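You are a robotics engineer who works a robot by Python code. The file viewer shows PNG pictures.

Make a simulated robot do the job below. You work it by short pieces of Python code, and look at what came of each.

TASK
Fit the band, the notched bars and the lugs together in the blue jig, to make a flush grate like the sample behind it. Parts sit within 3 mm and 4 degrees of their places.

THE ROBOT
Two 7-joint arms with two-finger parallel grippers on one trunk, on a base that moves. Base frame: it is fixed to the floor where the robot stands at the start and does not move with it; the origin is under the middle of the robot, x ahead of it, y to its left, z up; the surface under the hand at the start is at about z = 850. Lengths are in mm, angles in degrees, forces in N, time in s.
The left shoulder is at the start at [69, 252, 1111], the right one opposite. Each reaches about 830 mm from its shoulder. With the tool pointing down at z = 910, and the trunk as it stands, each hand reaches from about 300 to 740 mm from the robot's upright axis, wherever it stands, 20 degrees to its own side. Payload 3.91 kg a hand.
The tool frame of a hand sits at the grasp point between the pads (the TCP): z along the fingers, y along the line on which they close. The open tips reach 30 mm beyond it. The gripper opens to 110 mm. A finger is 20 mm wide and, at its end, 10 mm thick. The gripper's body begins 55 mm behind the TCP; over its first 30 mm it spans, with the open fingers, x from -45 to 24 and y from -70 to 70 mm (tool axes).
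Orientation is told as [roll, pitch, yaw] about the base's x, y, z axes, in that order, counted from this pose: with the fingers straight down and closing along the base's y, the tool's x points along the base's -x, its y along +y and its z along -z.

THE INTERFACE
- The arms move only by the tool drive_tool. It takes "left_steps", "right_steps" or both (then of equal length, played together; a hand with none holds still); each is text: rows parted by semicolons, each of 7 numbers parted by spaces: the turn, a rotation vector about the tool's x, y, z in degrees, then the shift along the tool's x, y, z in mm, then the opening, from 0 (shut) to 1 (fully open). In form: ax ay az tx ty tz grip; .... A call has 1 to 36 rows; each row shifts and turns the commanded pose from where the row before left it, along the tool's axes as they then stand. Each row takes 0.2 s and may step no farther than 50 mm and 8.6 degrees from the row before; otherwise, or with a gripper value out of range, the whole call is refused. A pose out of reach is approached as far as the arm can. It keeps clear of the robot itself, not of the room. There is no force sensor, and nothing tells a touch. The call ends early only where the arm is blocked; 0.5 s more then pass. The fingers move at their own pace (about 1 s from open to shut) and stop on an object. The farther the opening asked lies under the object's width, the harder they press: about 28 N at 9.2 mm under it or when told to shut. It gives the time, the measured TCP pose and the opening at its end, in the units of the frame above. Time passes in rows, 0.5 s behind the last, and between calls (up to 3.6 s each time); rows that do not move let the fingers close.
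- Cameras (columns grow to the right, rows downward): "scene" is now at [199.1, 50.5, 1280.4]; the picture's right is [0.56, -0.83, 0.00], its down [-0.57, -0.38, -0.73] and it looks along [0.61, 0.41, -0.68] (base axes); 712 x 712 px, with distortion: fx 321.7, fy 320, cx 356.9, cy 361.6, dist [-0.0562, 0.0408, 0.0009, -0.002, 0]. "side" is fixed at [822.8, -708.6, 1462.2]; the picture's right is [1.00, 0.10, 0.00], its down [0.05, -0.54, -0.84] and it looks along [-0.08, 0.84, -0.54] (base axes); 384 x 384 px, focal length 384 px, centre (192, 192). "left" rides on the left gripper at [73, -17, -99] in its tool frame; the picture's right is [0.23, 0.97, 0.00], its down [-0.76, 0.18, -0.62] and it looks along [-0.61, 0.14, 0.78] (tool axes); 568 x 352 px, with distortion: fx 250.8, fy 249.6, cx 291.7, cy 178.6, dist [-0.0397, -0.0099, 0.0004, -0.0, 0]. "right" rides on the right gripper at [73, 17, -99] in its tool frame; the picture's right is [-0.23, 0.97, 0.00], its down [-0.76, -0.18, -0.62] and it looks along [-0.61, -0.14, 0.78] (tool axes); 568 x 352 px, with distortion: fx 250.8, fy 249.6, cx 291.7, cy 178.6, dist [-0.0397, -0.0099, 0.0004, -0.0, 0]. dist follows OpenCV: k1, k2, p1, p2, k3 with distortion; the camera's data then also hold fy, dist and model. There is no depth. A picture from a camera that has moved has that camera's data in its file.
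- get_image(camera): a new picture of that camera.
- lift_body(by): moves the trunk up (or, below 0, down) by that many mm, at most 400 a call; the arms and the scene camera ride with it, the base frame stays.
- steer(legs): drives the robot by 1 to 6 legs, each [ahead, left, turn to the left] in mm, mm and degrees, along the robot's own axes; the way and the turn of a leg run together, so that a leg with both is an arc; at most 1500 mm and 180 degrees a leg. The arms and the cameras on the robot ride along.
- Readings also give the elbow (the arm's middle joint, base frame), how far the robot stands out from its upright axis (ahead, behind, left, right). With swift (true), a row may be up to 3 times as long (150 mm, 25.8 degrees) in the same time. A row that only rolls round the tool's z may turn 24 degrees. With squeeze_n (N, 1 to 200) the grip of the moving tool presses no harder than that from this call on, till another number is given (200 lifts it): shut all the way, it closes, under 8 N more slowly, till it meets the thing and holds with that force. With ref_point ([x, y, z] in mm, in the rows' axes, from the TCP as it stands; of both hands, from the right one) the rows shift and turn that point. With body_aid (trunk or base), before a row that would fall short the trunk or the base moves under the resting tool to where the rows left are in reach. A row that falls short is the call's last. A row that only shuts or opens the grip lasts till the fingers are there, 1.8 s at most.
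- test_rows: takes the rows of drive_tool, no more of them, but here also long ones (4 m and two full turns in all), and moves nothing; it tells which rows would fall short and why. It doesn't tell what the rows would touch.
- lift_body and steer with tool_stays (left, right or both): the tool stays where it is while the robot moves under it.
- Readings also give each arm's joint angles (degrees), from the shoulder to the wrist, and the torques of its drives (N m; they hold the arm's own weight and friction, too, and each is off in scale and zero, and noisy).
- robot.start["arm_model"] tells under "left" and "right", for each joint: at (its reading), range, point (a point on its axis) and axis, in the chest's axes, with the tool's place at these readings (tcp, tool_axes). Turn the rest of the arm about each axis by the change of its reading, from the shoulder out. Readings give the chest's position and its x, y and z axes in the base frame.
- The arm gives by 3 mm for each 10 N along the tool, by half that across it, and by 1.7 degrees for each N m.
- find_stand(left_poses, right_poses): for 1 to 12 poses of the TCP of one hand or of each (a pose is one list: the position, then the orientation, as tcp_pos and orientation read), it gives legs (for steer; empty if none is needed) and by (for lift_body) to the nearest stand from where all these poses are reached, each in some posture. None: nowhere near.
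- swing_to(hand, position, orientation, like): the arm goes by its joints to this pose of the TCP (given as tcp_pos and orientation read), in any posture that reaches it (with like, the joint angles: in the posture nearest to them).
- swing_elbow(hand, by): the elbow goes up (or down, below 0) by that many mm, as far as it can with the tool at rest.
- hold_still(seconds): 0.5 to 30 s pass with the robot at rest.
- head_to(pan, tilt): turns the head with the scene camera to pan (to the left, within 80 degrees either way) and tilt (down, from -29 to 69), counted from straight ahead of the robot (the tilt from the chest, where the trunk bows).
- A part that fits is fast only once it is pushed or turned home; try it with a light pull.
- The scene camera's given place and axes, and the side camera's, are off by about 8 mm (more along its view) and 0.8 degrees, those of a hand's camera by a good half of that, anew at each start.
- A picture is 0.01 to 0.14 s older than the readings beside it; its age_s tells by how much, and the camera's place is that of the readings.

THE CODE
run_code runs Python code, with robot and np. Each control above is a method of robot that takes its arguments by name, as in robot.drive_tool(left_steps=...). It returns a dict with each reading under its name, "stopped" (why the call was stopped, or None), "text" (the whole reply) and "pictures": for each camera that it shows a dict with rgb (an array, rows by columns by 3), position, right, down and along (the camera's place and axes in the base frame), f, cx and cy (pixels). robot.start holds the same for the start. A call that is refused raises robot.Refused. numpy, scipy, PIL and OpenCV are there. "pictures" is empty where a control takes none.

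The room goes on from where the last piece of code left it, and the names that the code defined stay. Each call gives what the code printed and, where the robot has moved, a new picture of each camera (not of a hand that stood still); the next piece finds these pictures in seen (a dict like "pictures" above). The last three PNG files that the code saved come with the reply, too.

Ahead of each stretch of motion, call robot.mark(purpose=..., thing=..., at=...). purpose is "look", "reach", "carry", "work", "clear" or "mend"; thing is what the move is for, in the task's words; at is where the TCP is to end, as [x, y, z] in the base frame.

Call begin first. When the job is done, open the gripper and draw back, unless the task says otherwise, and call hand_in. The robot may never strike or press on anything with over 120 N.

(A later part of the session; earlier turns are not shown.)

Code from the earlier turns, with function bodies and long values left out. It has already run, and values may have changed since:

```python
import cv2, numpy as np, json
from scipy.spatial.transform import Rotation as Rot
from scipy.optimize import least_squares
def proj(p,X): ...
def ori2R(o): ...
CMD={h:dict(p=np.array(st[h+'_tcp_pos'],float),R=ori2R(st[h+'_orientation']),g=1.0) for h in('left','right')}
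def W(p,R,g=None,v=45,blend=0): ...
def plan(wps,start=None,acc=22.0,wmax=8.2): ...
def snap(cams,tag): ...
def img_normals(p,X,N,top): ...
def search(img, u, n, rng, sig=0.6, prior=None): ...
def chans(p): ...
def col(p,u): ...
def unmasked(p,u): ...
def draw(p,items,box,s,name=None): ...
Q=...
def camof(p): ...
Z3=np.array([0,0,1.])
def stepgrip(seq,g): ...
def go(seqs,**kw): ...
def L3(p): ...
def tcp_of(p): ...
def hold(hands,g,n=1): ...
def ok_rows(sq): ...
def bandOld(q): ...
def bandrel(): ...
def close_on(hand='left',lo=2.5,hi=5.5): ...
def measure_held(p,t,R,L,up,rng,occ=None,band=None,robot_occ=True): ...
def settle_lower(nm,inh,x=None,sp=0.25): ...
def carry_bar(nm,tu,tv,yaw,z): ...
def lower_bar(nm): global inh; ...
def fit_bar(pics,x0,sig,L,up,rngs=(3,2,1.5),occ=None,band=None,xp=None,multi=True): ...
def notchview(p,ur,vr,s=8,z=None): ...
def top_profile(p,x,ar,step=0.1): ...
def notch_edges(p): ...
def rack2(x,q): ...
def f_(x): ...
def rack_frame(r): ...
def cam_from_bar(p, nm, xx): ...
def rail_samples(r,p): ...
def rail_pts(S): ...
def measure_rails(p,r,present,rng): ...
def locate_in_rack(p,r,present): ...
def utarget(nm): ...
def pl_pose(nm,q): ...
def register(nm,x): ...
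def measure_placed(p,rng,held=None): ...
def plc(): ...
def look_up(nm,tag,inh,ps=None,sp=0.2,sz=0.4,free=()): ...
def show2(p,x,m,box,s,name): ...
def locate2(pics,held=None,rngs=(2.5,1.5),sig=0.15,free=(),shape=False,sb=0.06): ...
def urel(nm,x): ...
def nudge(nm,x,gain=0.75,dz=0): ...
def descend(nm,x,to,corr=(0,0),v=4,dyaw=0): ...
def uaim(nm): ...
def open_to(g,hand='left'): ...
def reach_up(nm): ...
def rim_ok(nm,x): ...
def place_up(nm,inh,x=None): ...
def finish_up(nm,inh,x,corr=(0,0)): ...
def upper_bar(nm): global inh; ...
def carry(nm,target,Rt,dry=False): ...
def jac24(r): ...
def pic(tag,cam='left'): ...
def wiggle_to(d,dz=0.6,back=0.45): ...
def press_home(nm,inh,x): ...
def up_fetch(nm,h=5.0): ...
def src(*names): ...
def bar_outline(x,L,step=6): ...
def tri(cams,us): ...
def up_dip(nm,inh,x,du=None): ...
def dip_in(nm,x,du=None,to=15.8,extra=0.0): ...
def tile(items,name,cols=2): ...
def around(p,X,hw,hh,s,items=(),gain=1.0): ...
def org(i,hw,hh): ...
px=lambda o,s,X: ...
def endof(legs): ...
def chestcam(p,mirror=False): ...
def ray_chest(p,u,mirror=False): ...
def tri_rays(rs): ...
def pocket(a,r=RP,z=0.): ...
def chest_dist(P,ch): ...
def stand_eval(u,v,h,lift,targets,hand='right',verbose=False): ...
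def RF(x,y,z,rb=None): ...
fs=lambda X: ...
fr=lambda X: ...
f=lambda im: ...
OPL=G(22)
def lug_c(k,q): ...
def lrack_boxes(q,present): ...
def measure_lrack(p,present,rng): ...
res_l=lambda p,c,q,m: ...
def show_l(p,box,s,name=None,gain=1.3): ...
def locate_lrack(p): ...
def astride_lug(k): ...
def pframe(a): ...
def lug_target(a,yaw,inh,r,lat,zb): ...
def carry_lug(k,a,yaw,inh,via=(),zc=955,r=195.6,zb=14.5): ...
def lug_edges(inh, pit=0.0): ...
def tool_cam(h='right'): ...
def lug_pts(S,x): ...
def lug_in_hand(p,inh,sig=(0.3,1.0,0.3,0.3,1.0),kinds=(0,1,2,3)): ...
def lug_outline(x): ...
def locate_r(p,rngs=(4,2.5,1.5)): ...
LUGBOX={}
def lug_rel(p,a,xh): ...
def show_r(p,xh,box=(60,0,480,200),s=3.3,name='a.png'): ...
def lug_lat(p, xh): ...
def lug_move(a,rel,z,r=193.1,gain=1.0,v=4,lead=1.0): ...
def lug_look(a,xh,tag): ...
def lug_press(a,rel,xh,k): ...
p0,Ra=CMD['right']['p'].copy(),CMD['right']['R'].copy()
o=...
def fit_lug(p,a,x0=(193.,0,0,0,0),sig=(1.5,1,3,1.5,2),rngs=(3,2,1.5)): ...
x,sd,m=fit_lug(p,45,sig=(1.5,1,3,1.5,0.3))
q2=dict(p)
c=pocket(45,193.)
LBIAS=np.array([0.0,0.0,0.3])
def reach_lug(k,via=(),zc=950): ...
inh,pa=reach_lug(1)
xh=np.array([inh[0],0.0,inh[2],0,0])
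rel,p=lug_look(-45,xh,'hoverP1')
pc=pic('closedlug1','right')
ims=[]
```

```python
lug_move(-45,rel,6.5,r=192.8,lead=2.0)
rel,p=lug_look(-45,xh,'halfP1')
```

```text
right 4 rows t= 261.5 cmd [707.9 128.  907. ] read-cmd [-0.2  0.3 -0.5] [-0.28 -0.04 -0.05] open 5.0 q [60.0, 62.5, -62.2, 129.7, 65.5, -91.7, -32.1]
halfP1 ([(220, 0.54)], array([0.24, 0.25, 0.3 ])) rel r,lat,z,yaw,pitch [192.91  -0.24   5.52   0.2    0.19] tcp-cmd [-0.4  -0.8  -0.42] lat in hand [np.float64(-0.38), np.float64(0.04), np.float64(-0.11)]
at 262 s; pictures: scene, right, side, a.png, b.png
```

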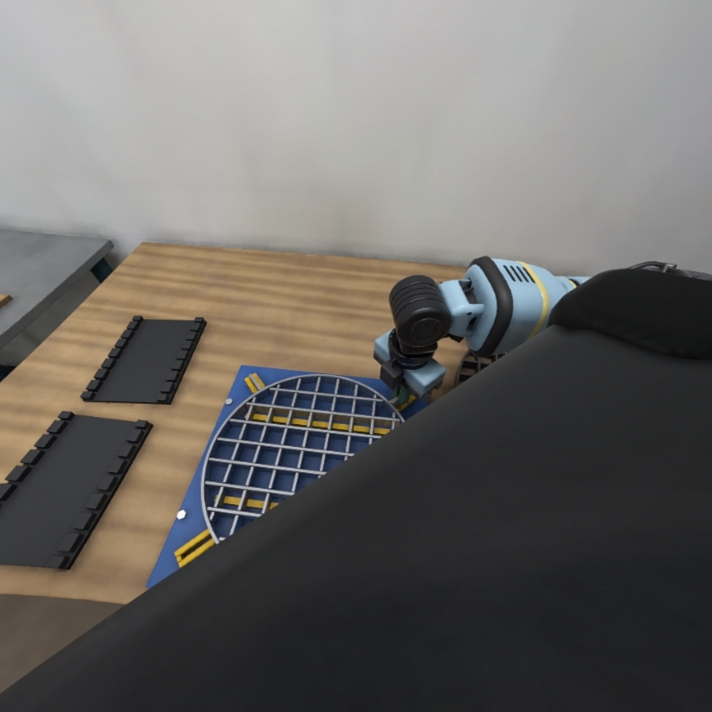

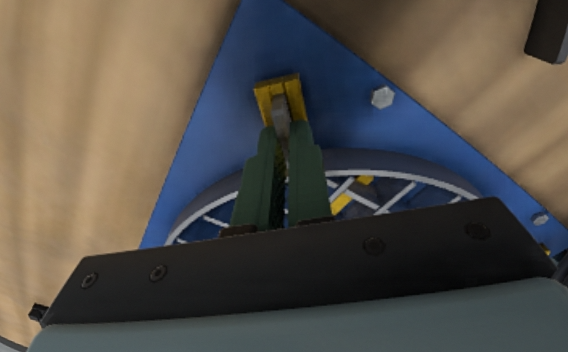

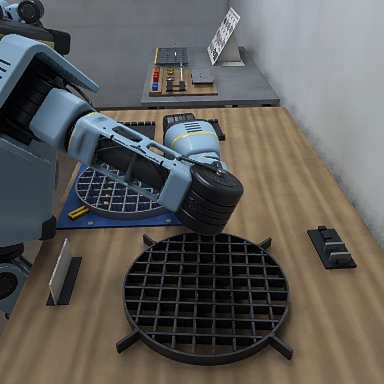

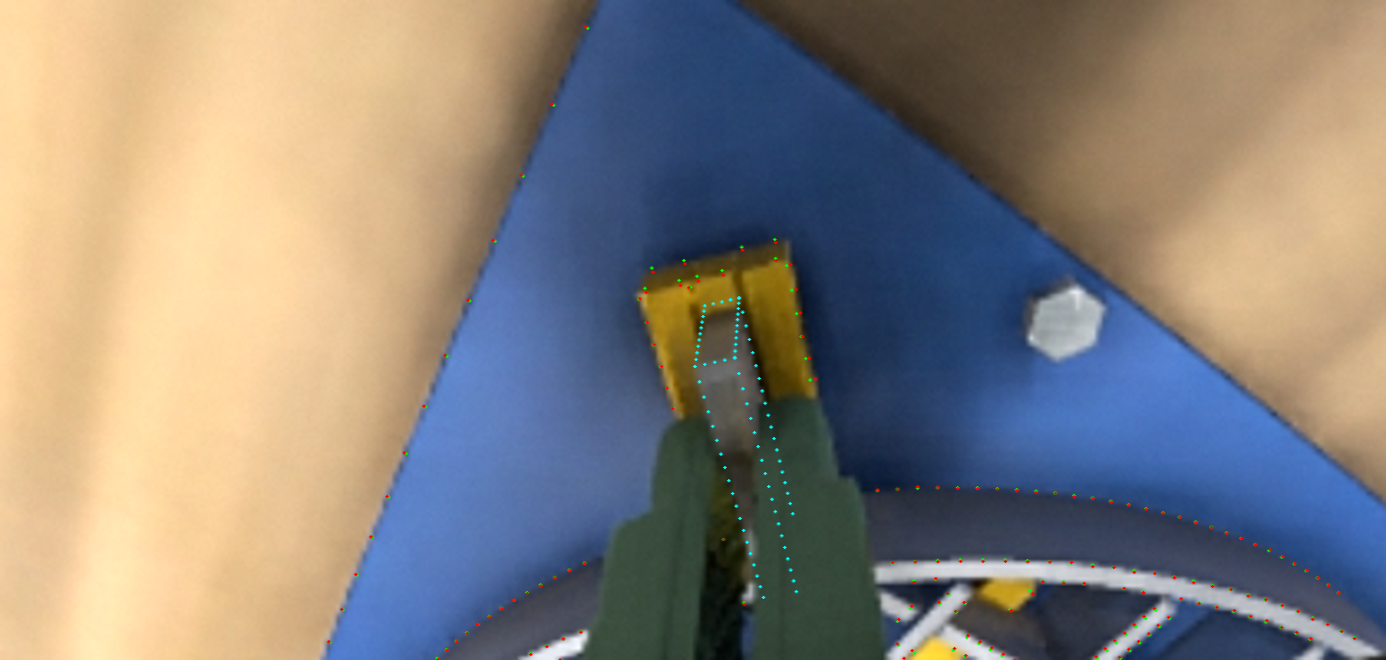

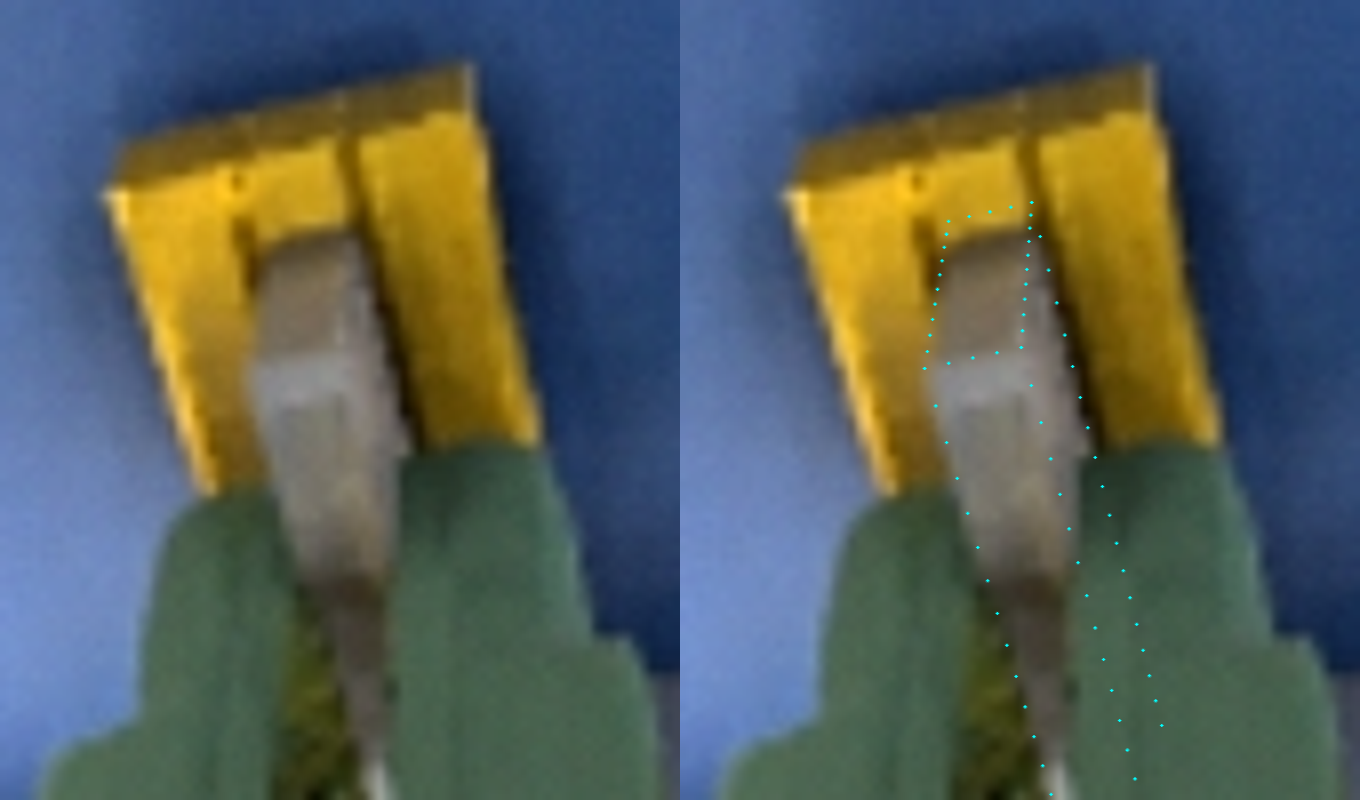

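```python
rel,p=lug_press(-45,rel,xh,1)
```

```text
right 3 rows t= 262.4 cmd [707.9 128.  900.6] read-cmd [-0.2  1.4 -0.5] [-0.34 -0.12 -0.05] open 5.0 q [59.5, 62.2, -62.5, 129.2, 64.8, -91.3, -32.2]
downP1 ([(183, 0.47)], array([0.24, 0.26, 0.3 ])) rel r,lat,z,yaw,pitch [192.66   0.12  -0.3    0.21   0.3 ] tcp-cmd [-0.44 -0.28  0.18] lat in hand [np.float64(-0.36), np.float64(0.19), np.float64(-0.26)]
at 262 s; pictures: scene, right, side, a.png, b.png
```

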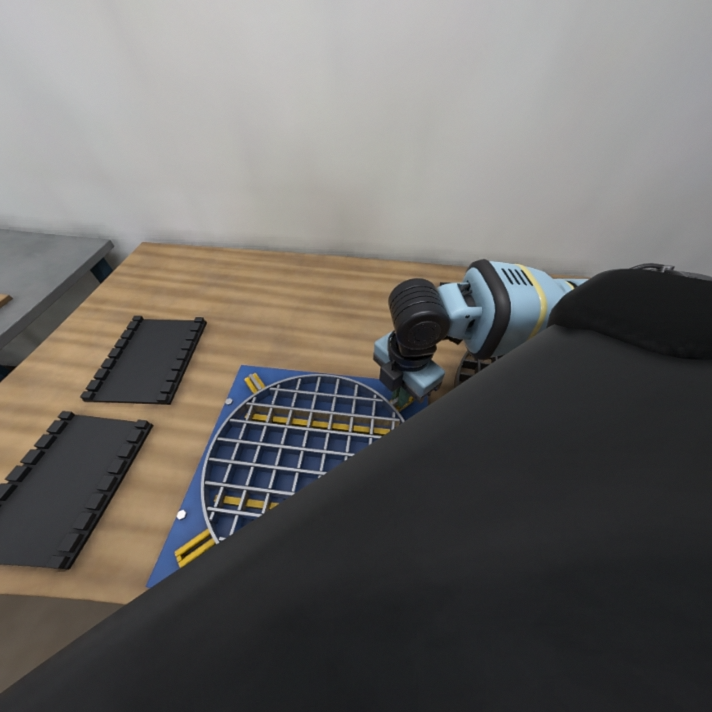

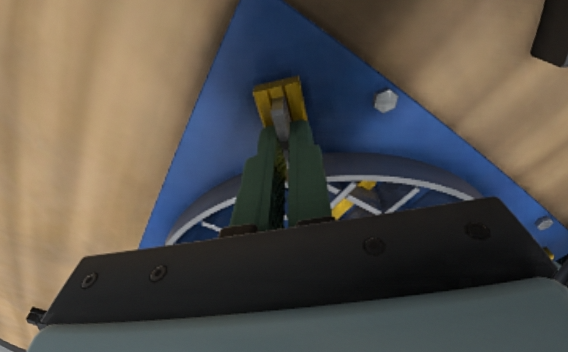

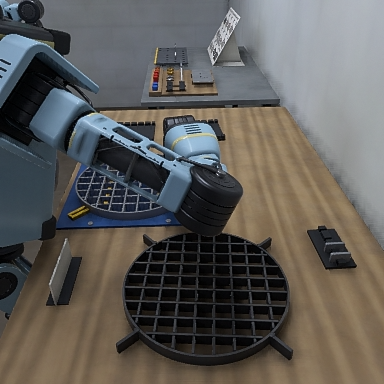

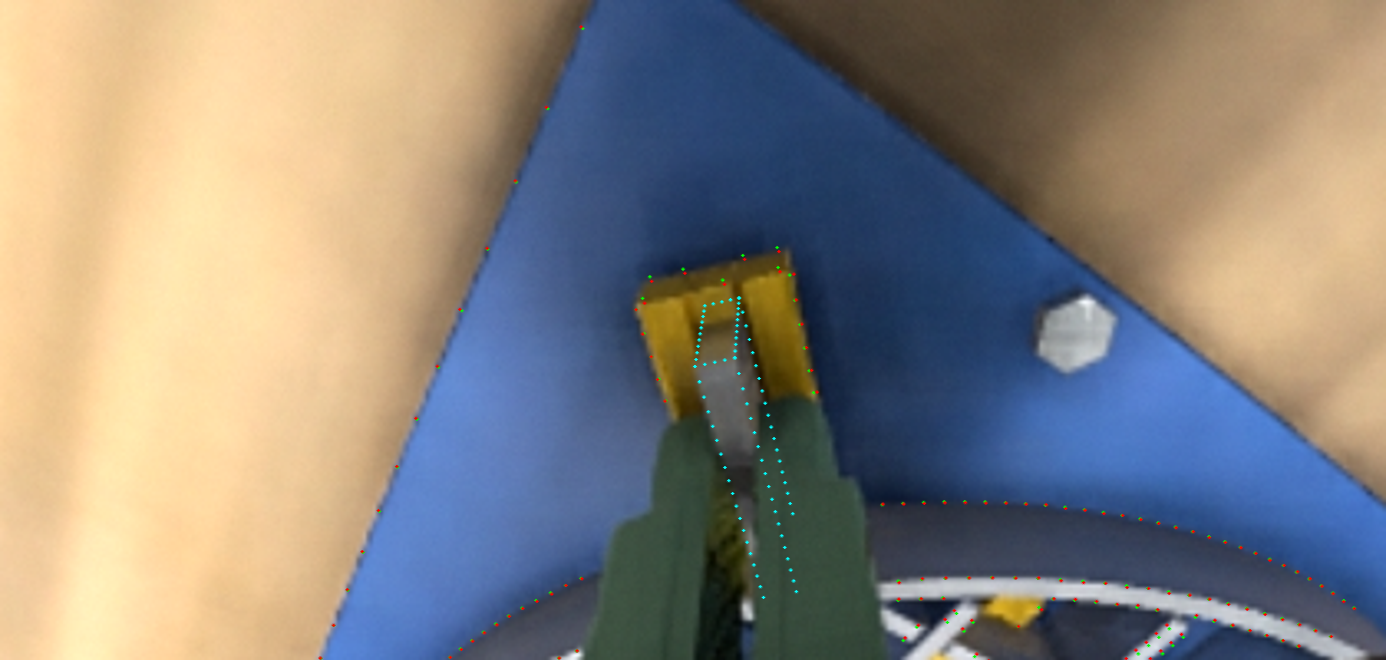

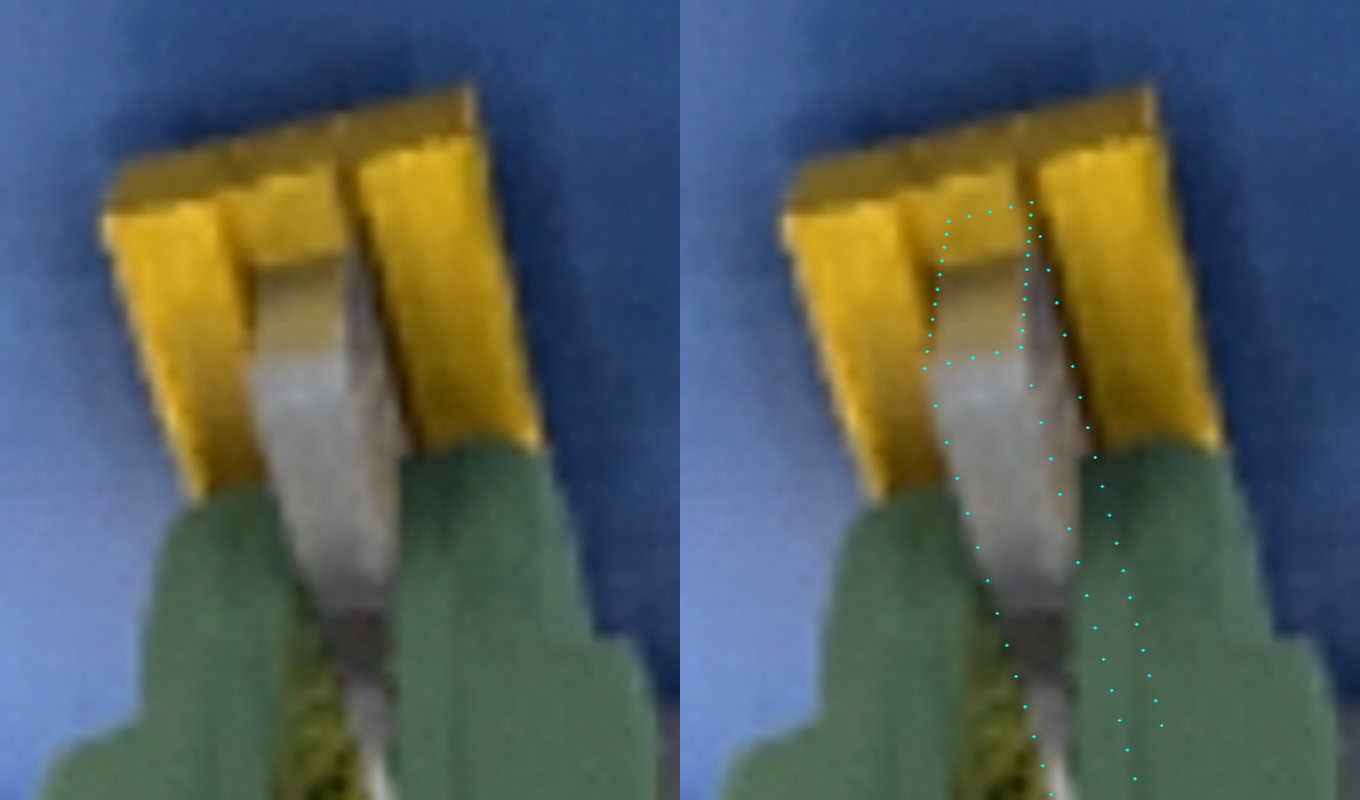

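```python
def lug_release(a,k,up=0.5):
    robot.mark(purpose='clear',thing='lug',at=L3(CMD['right']['p']+50*Z3))
    o=go({'right':[(CMD['right']['p']+up*Z3,CMD['right']['R'].copy(),OPL)]})
    if o['right_opening']<18: o=go(hold(['right'],OPL,1))
    p=snap(['right'],'freeP%d'%k)['right']; locate_r(p); x,sd,m=fit_lug(p,a,sig=(0.8,1,3,1.5,0.3)); print('free',k,x,sd)
    q2=dict(p); q2['rgb']=np.clip(p['rgb']*1.8,0,255).astype(np.uint8)
    tile([draw(q2,[],(235,70,335,200),6.5),draw(q2,[(m[0],(0,255,0)),(m[1],(255,0,0))],(235,70,335,200),6.5)],'b.png')
lug_release(-45,1); LBIAS[2]=-0.2
inh,pa=reach_lug(2)
```

```text
right 1 rows t= 262.9 cmd [707.6 127.8 901.1] read-cmd [-0.1  1.8 -1. ] [-0.02  0.14 -0.05] open 22.1 q [59.3, 62.4, -62.4, 129.3, 64.8, -90.8, -32.3]
free 1 [192.89   0.14  -1.8    0.14  -0.  ] [0.76 0.18 1.   0.28 0.3 ]
right 24 rows t= 268.1 cmd [1077.5   -2.   898.5] read-cmd [-0.2  0.3  0.8] [-0.1  -0.02 -0.09] open 22.1 q [69.2, 60.5, -47.9, 50.4, 71.2, -85.4, 24.1]
[288.7, 67.0, 1225.8]
lug 2 ([(129, 0.39)], array([0.21, 0.22, 0.22])) e [ 0.42 -0.8  -0.16 -0.01  0.02  0.02] inh [ 0.04  0.4  17.68] ori [-0.11  0.01  9.29] tcp-cmd [ 0.1  -0.35  0.58]
at 268 s; pictures: scene, right, side, b.png, c.png
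```

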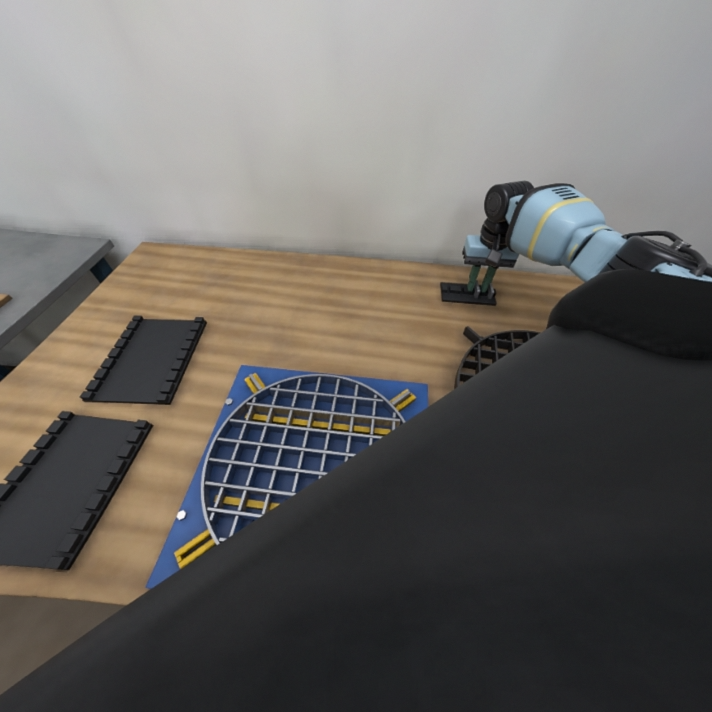

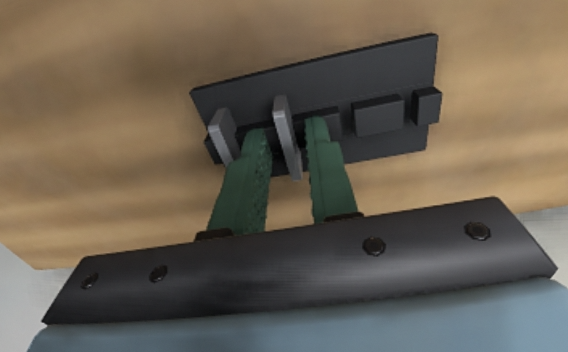

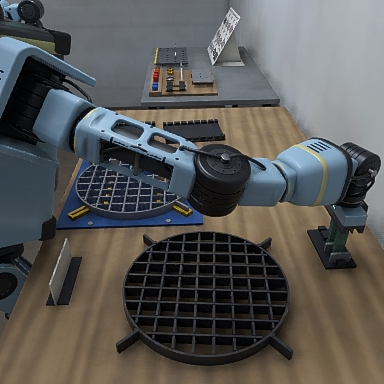

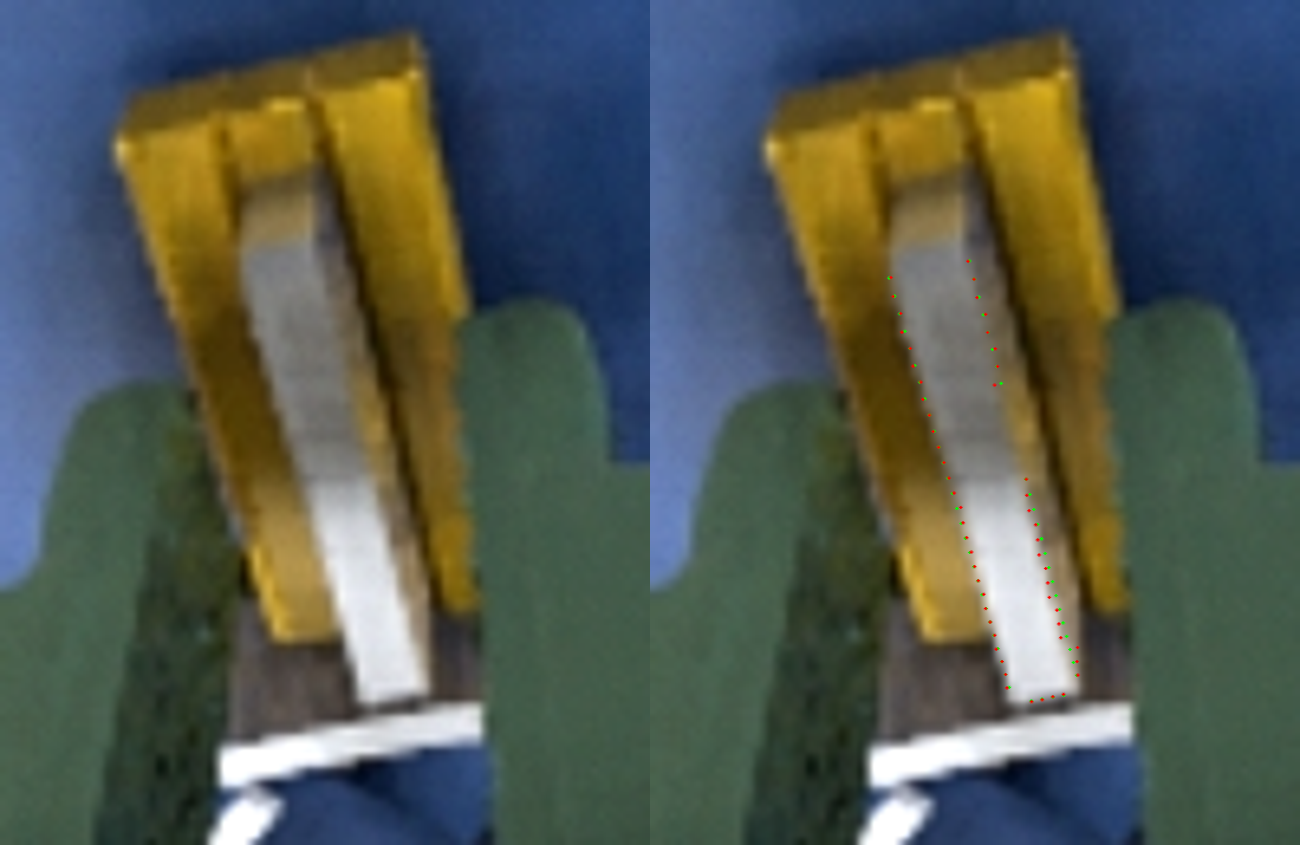

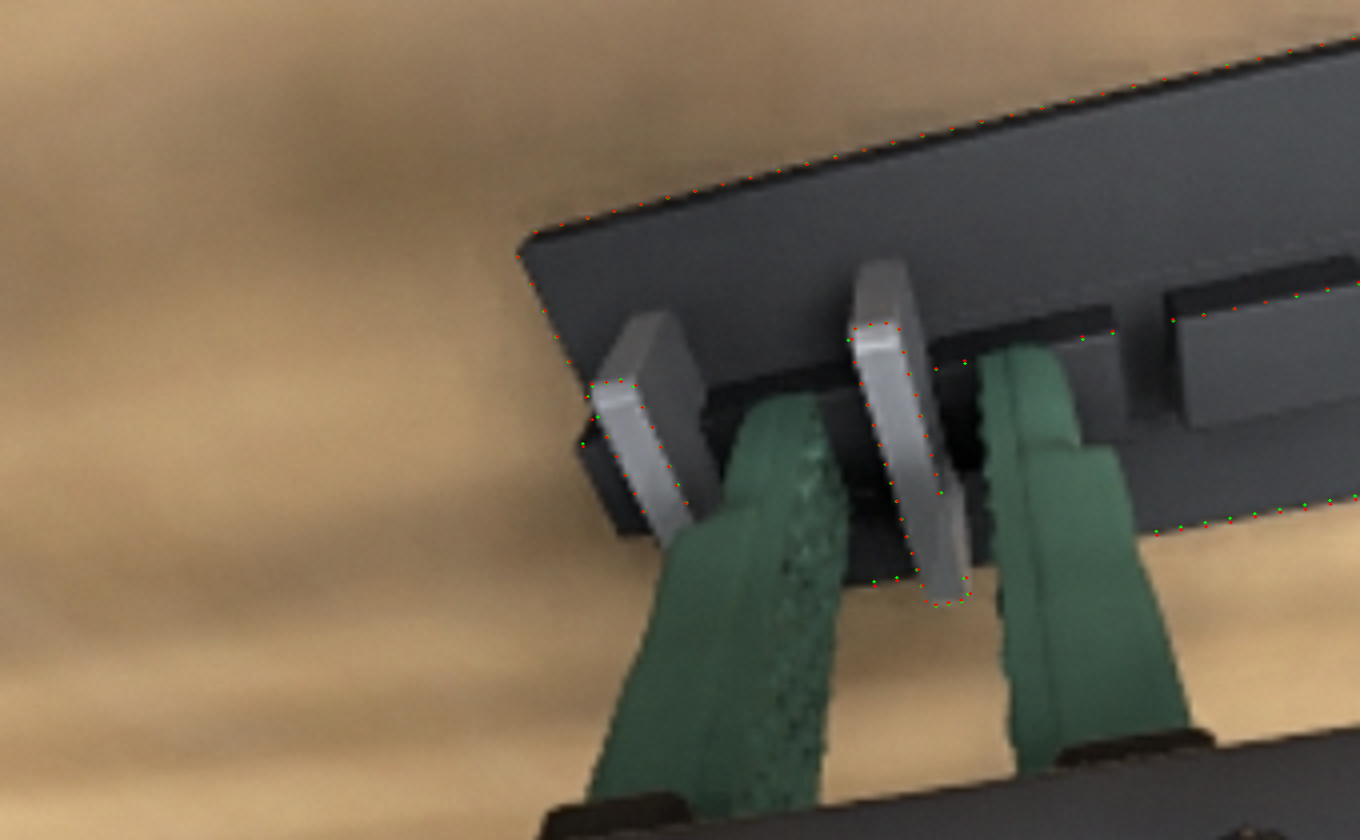

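```python
def cmp_closed(k,p,xh,g2=1.8):
    pc=pic('closedlug%d'%k,'right'); ims=[]
    for q_,g_ in((pc,1.5),(p,g2)):
        q=dict(q_); q['rgb']=np.clip(q_['rgb']*g_,0,255).astype(np.uint8); ims.append(draw(q,[(proj(tool_cam(),lug_outline(xh)),(0,255,255))],(245,65,320,160),9.3))
    tile(ims,'c.png'); print('closed lat',[l[0] for l in lug_lat(pc,xh)])
carry_lug(2,135,135,inh,zb=15.5)
xh=np.array([inh[0],-0.05,inh[2],0,0]); rel,p=lug_look(135,xh,'hoverP2'); cmp_closed(2,p,xh)
```

```text
right 1 rows t= 268.6 cmd [1077.5   -2.   898.5] read-cmd [-0.3  0.3  0.7] [-0.1  -0.02 -0.09] open 4.7 q [69.2, 60.5, -47.9, 50.3, 71.2, -85.4, 24.0]
right 25 rows t= 273.8 cmd [398.4 361.4 916.1] read-cmd [-0.4  1.2 -1.6] [-0.06 -0.08  0.03] open 4.7 q [82.9, -4.2, -89.3, 96.9, 67.0, -95.1, 6.3]
[288.4, 66.7, 1226.5]
hoverP2 ([(303, 0.36)], array([0.17, 0.18, 0.16])) rel r,lat,z,yaw,pitch [195.23   0.21  13.41  -0.02  -0.09] tcp-cmd [ 0.07 -0.4  -2.09] lat in hand [np.float64(-0.6), np.float64(0.62), np.float64(-0.25)]
closed lat [np.float64(-0.4), np.float64(0.05), np.float64(-0.21)]
at 274 s; pictures: scene, right, side, a.png, b.png, c.png
```

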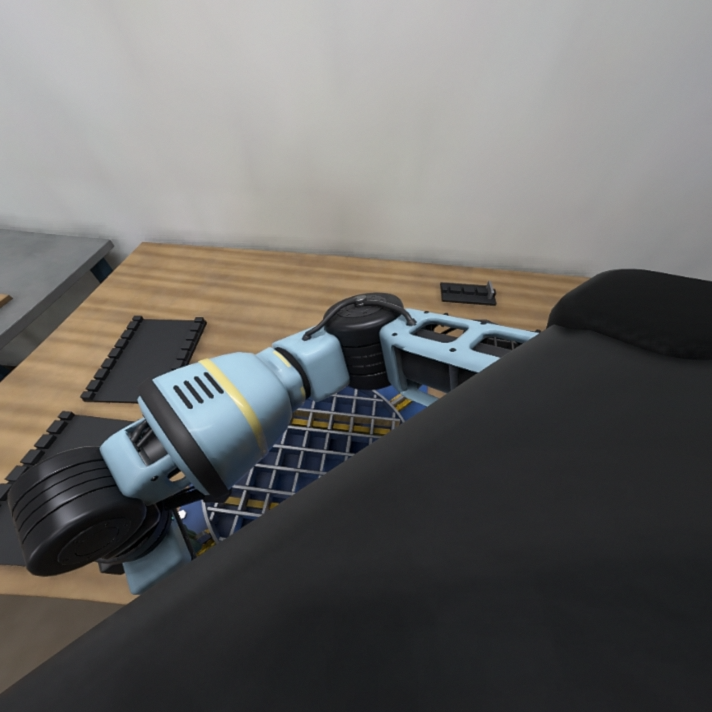

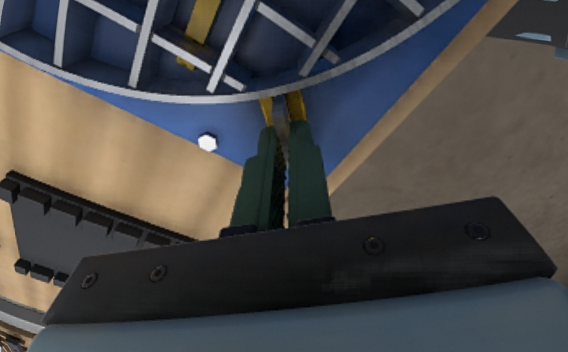

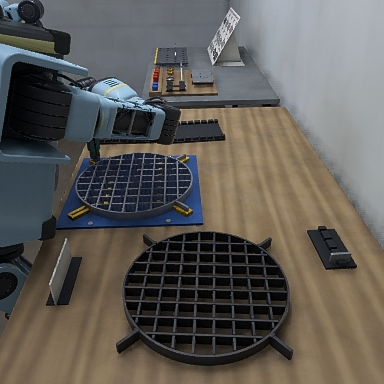

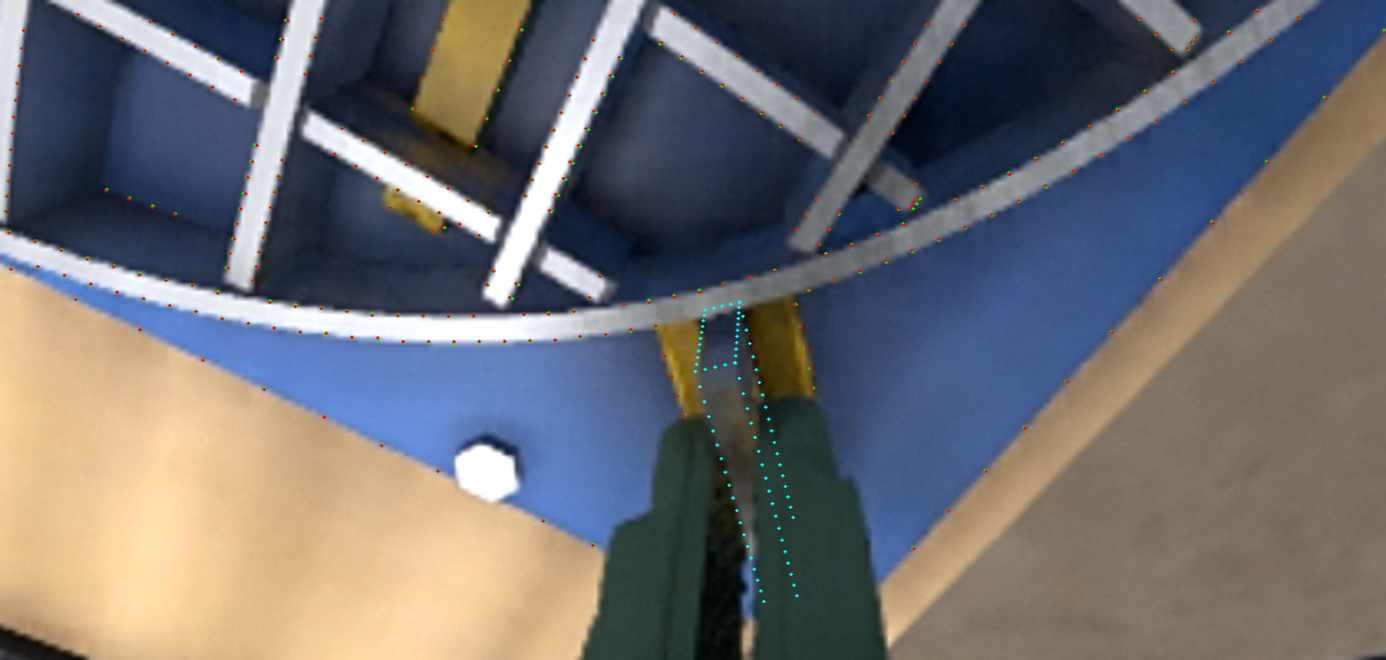

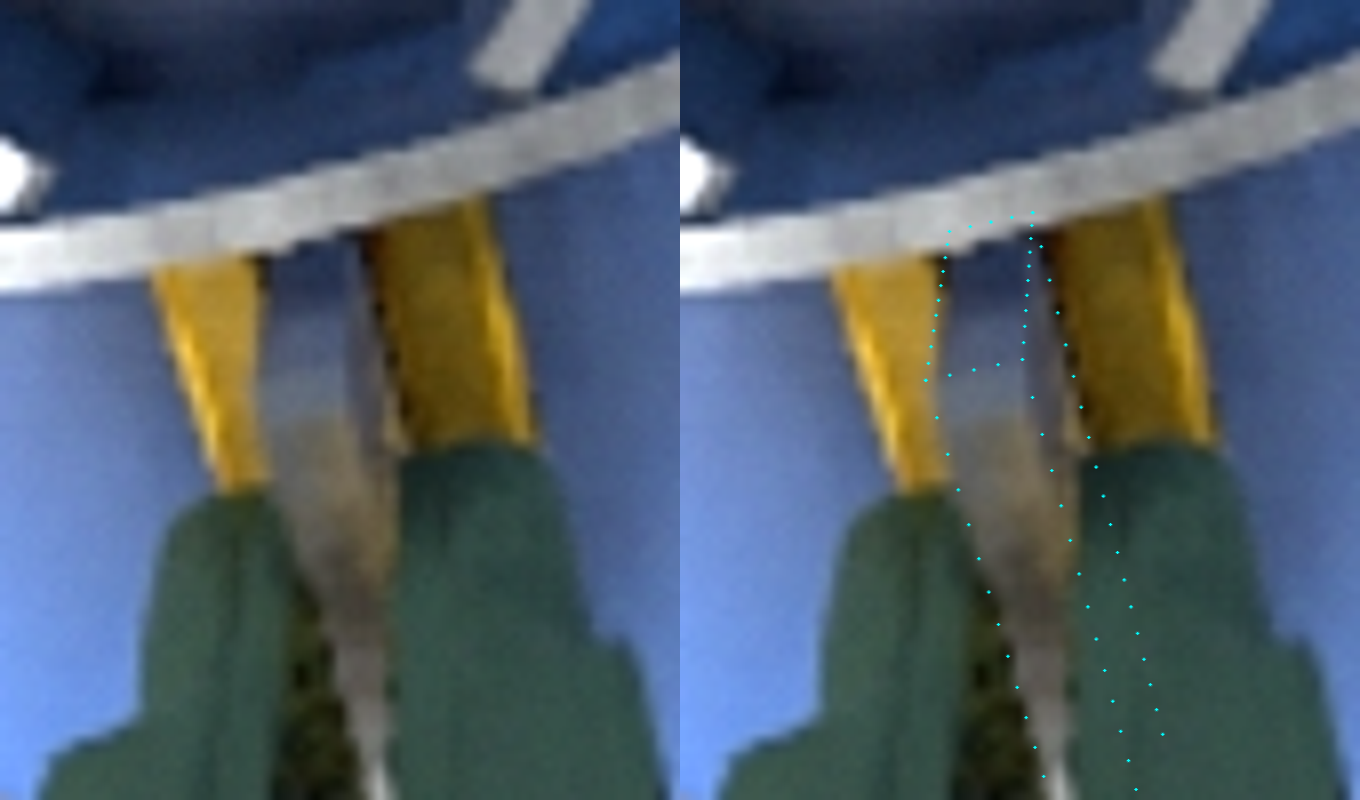

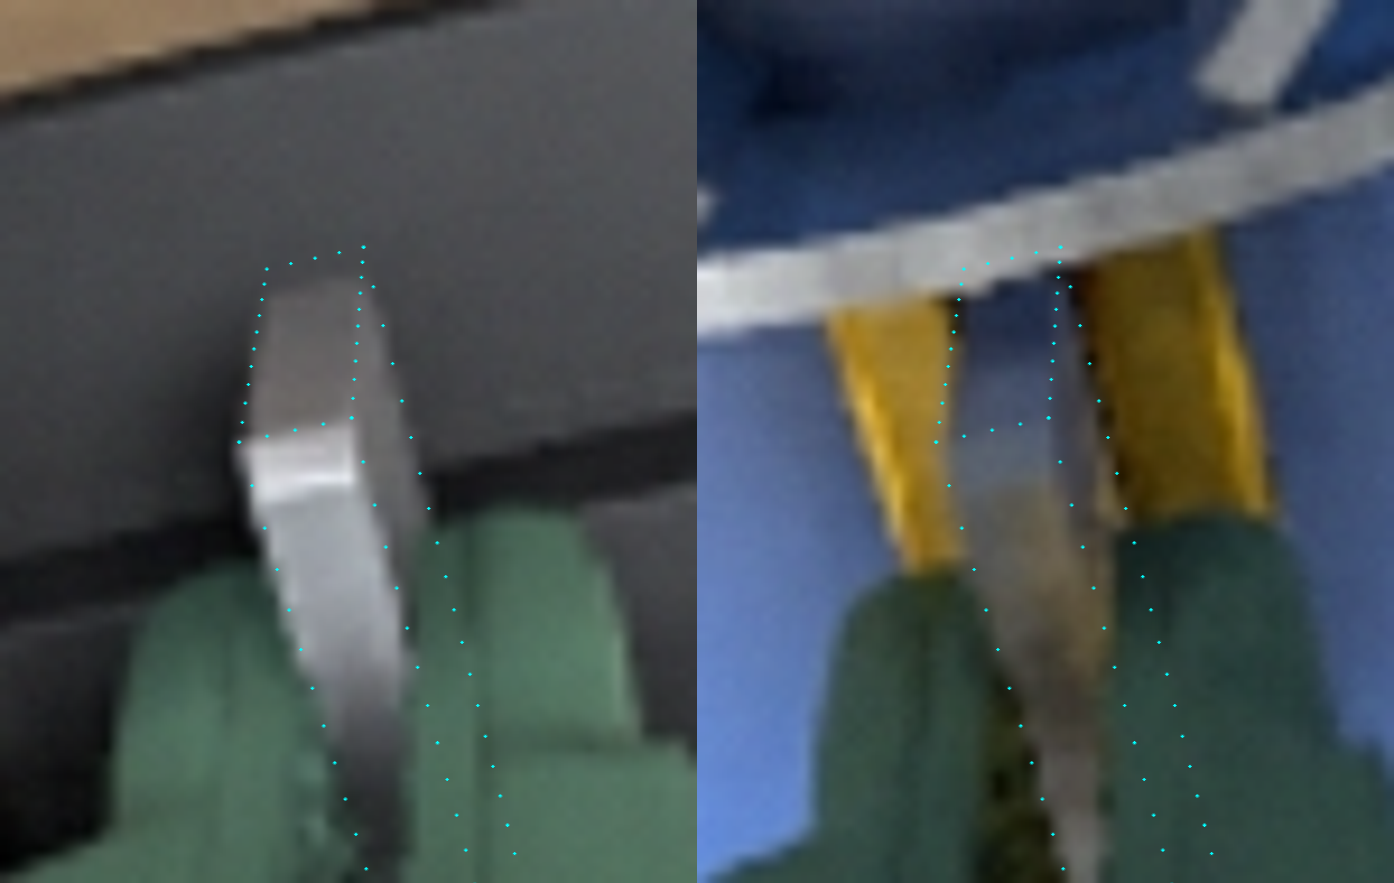

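```python
lug_move(135,rel,6.5,r=192.9,lead=0.5)
rel,p=lug_look(135,xh,'halfP2')
if rel[2]<7.8 and abs(rel[1])<0.8 and abs(rel[0]-192.9)<1.0: rel,p=lug_press(135,rel,xh,2)
```

```text
right 4 rows t= 274.9 cmd [400.4 360.1 909.2] read-cmd [ 1.2  0.4 -1.4] [-0.06 -0.08 -0.09] open 4.7 q [82.4, -3.7, -89.8, 96.9, 66.5, -94.6, 6.0]
halfP2 ([(318, 0.3)], array([0.16, 0.17, 0.14])) rel r,lat,z,yaw,pitch [192.55  -0.34   7.36  -0.07  -0.12] tcp-cmd [ 0.55 -0.31 -1.23] lat in hand [np.float64(-0.48), np.float64(-0.38), np.float64(-0.25)]
right 3 rows t= 275.8 cmd [400.4 360.1 900.9] read-cmd [ 0.2  2.2 -1.3] [-0.06 -0.08 -0.09] open 4.7 q [81.8, -3.7, -90.4, 96.4, 65.8, -93.9, 5.7]
downP2 ([(307, 0.34)], array([0.16, 0.16, 0.13])) rel r,lat,z,yaw,pitch [192.54  -0.15   0.14  -0.06  -0.14] tcp-cmd [ 0.45 -0.45 -0.19] lat in hand [np.float64(-0.43), np.float64(-0.13), np.float64(0.17)]
at 276 s; pictures: scene, right, side, a.png, b.png
```

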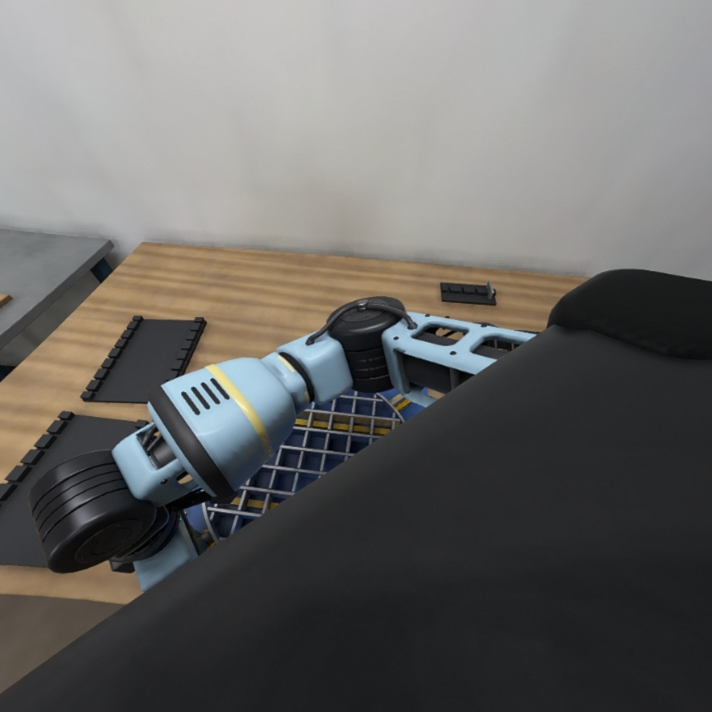

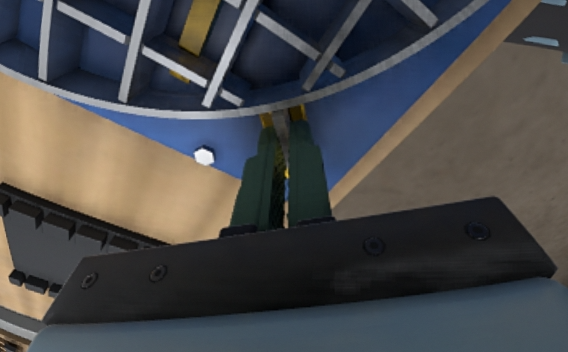

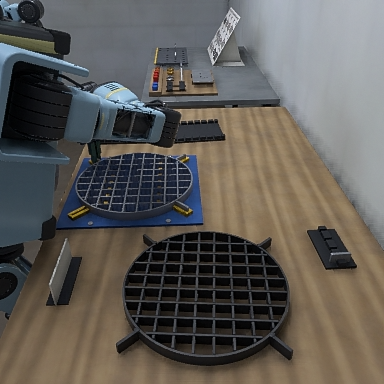

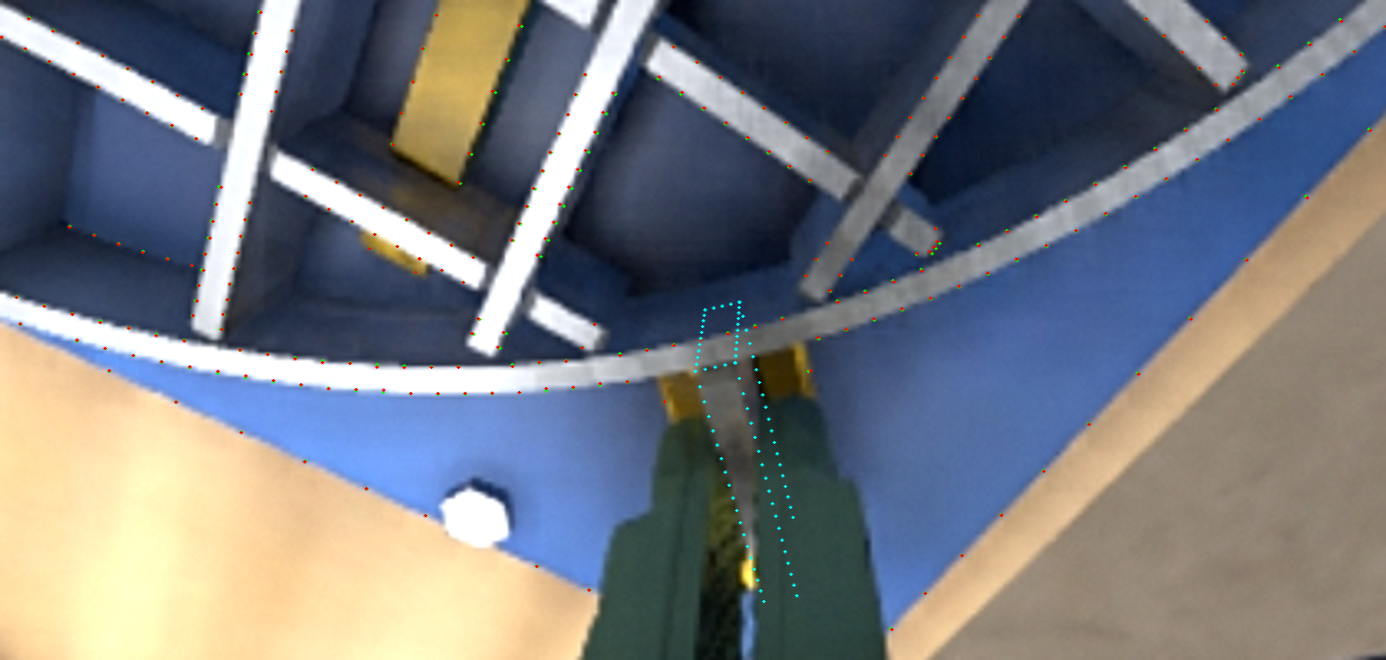

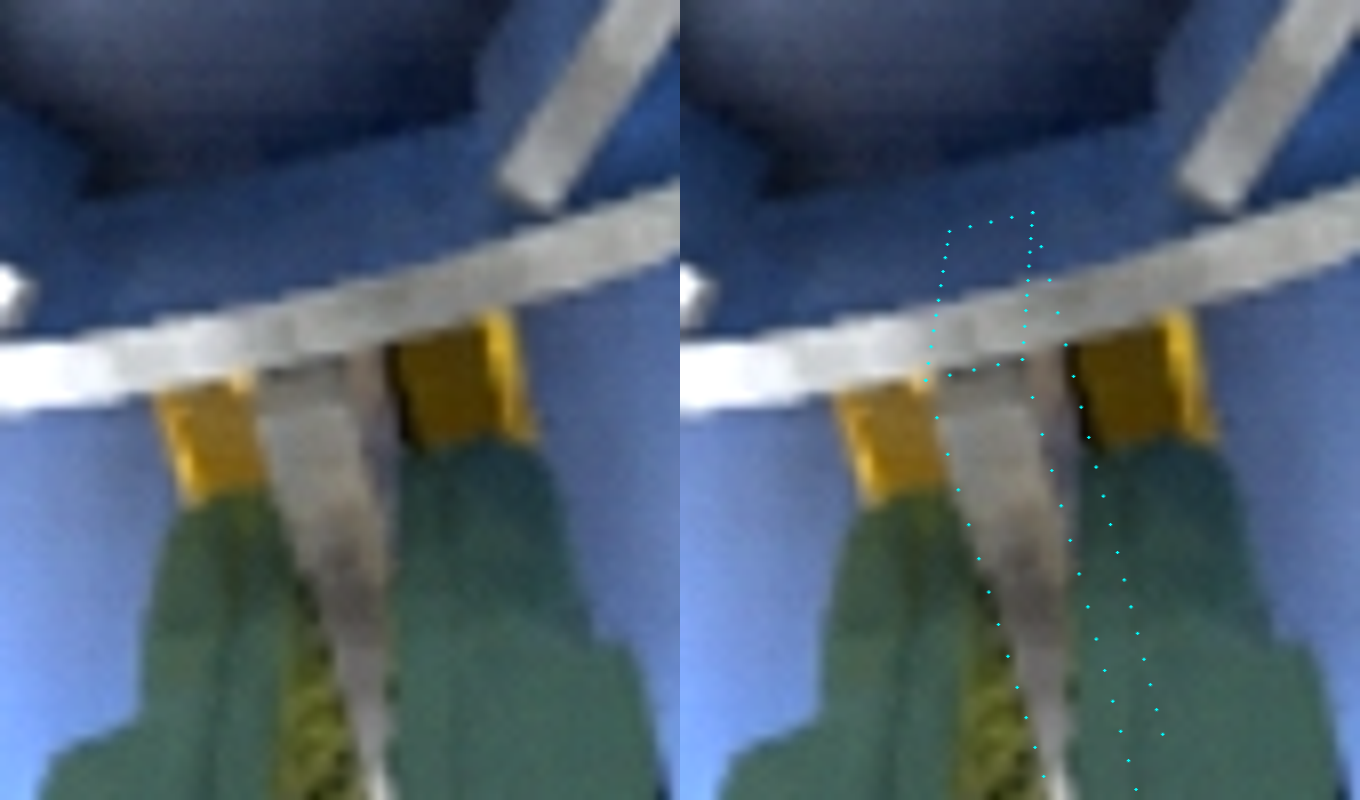

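```python
lug_release(135,2)
inh,pa=reach_lug(3)
```

```text
right 1 rows t= 276.4 cmd [400.6 359.8 901.4] read-cmd [ 0.1  2.6 -1.8] [-0.06 -0.08 -0.09] open 22.4 q [81.8, -3.7, -90.4, 96.4, 65.8, -93.9, 5.7]
free 2 [193.37  -0.4   -2.28   0.53   0.  ] [1.   0.24 1.28 0.34 0.3 ]
right 25 rows t= 281.8 cmd [1083.   -35.7  898.5] read-cmd [-0.8  0.4 -0.1] [ 0.02 -0.1   0.21] open 22.4 q [76.2, 65.9, -66.2, 49.3, 83.5, -79.2, 21.2]
[288.3, 66.6, 1226.7]
lug 3 ([(131, 0.47)], array([0.22, 0.22, 0.24])) e [ 1.01 -0.57 -0.08  0.01  0.03  0.01] inh [-0.22  0.69 17.04] ori [ 0.03 -0.08  9.6 ] tcp-cmd [-0.13 -0.74 -0.06]
at 282 s; pictures: scene, right, side, b.png, c.png
```

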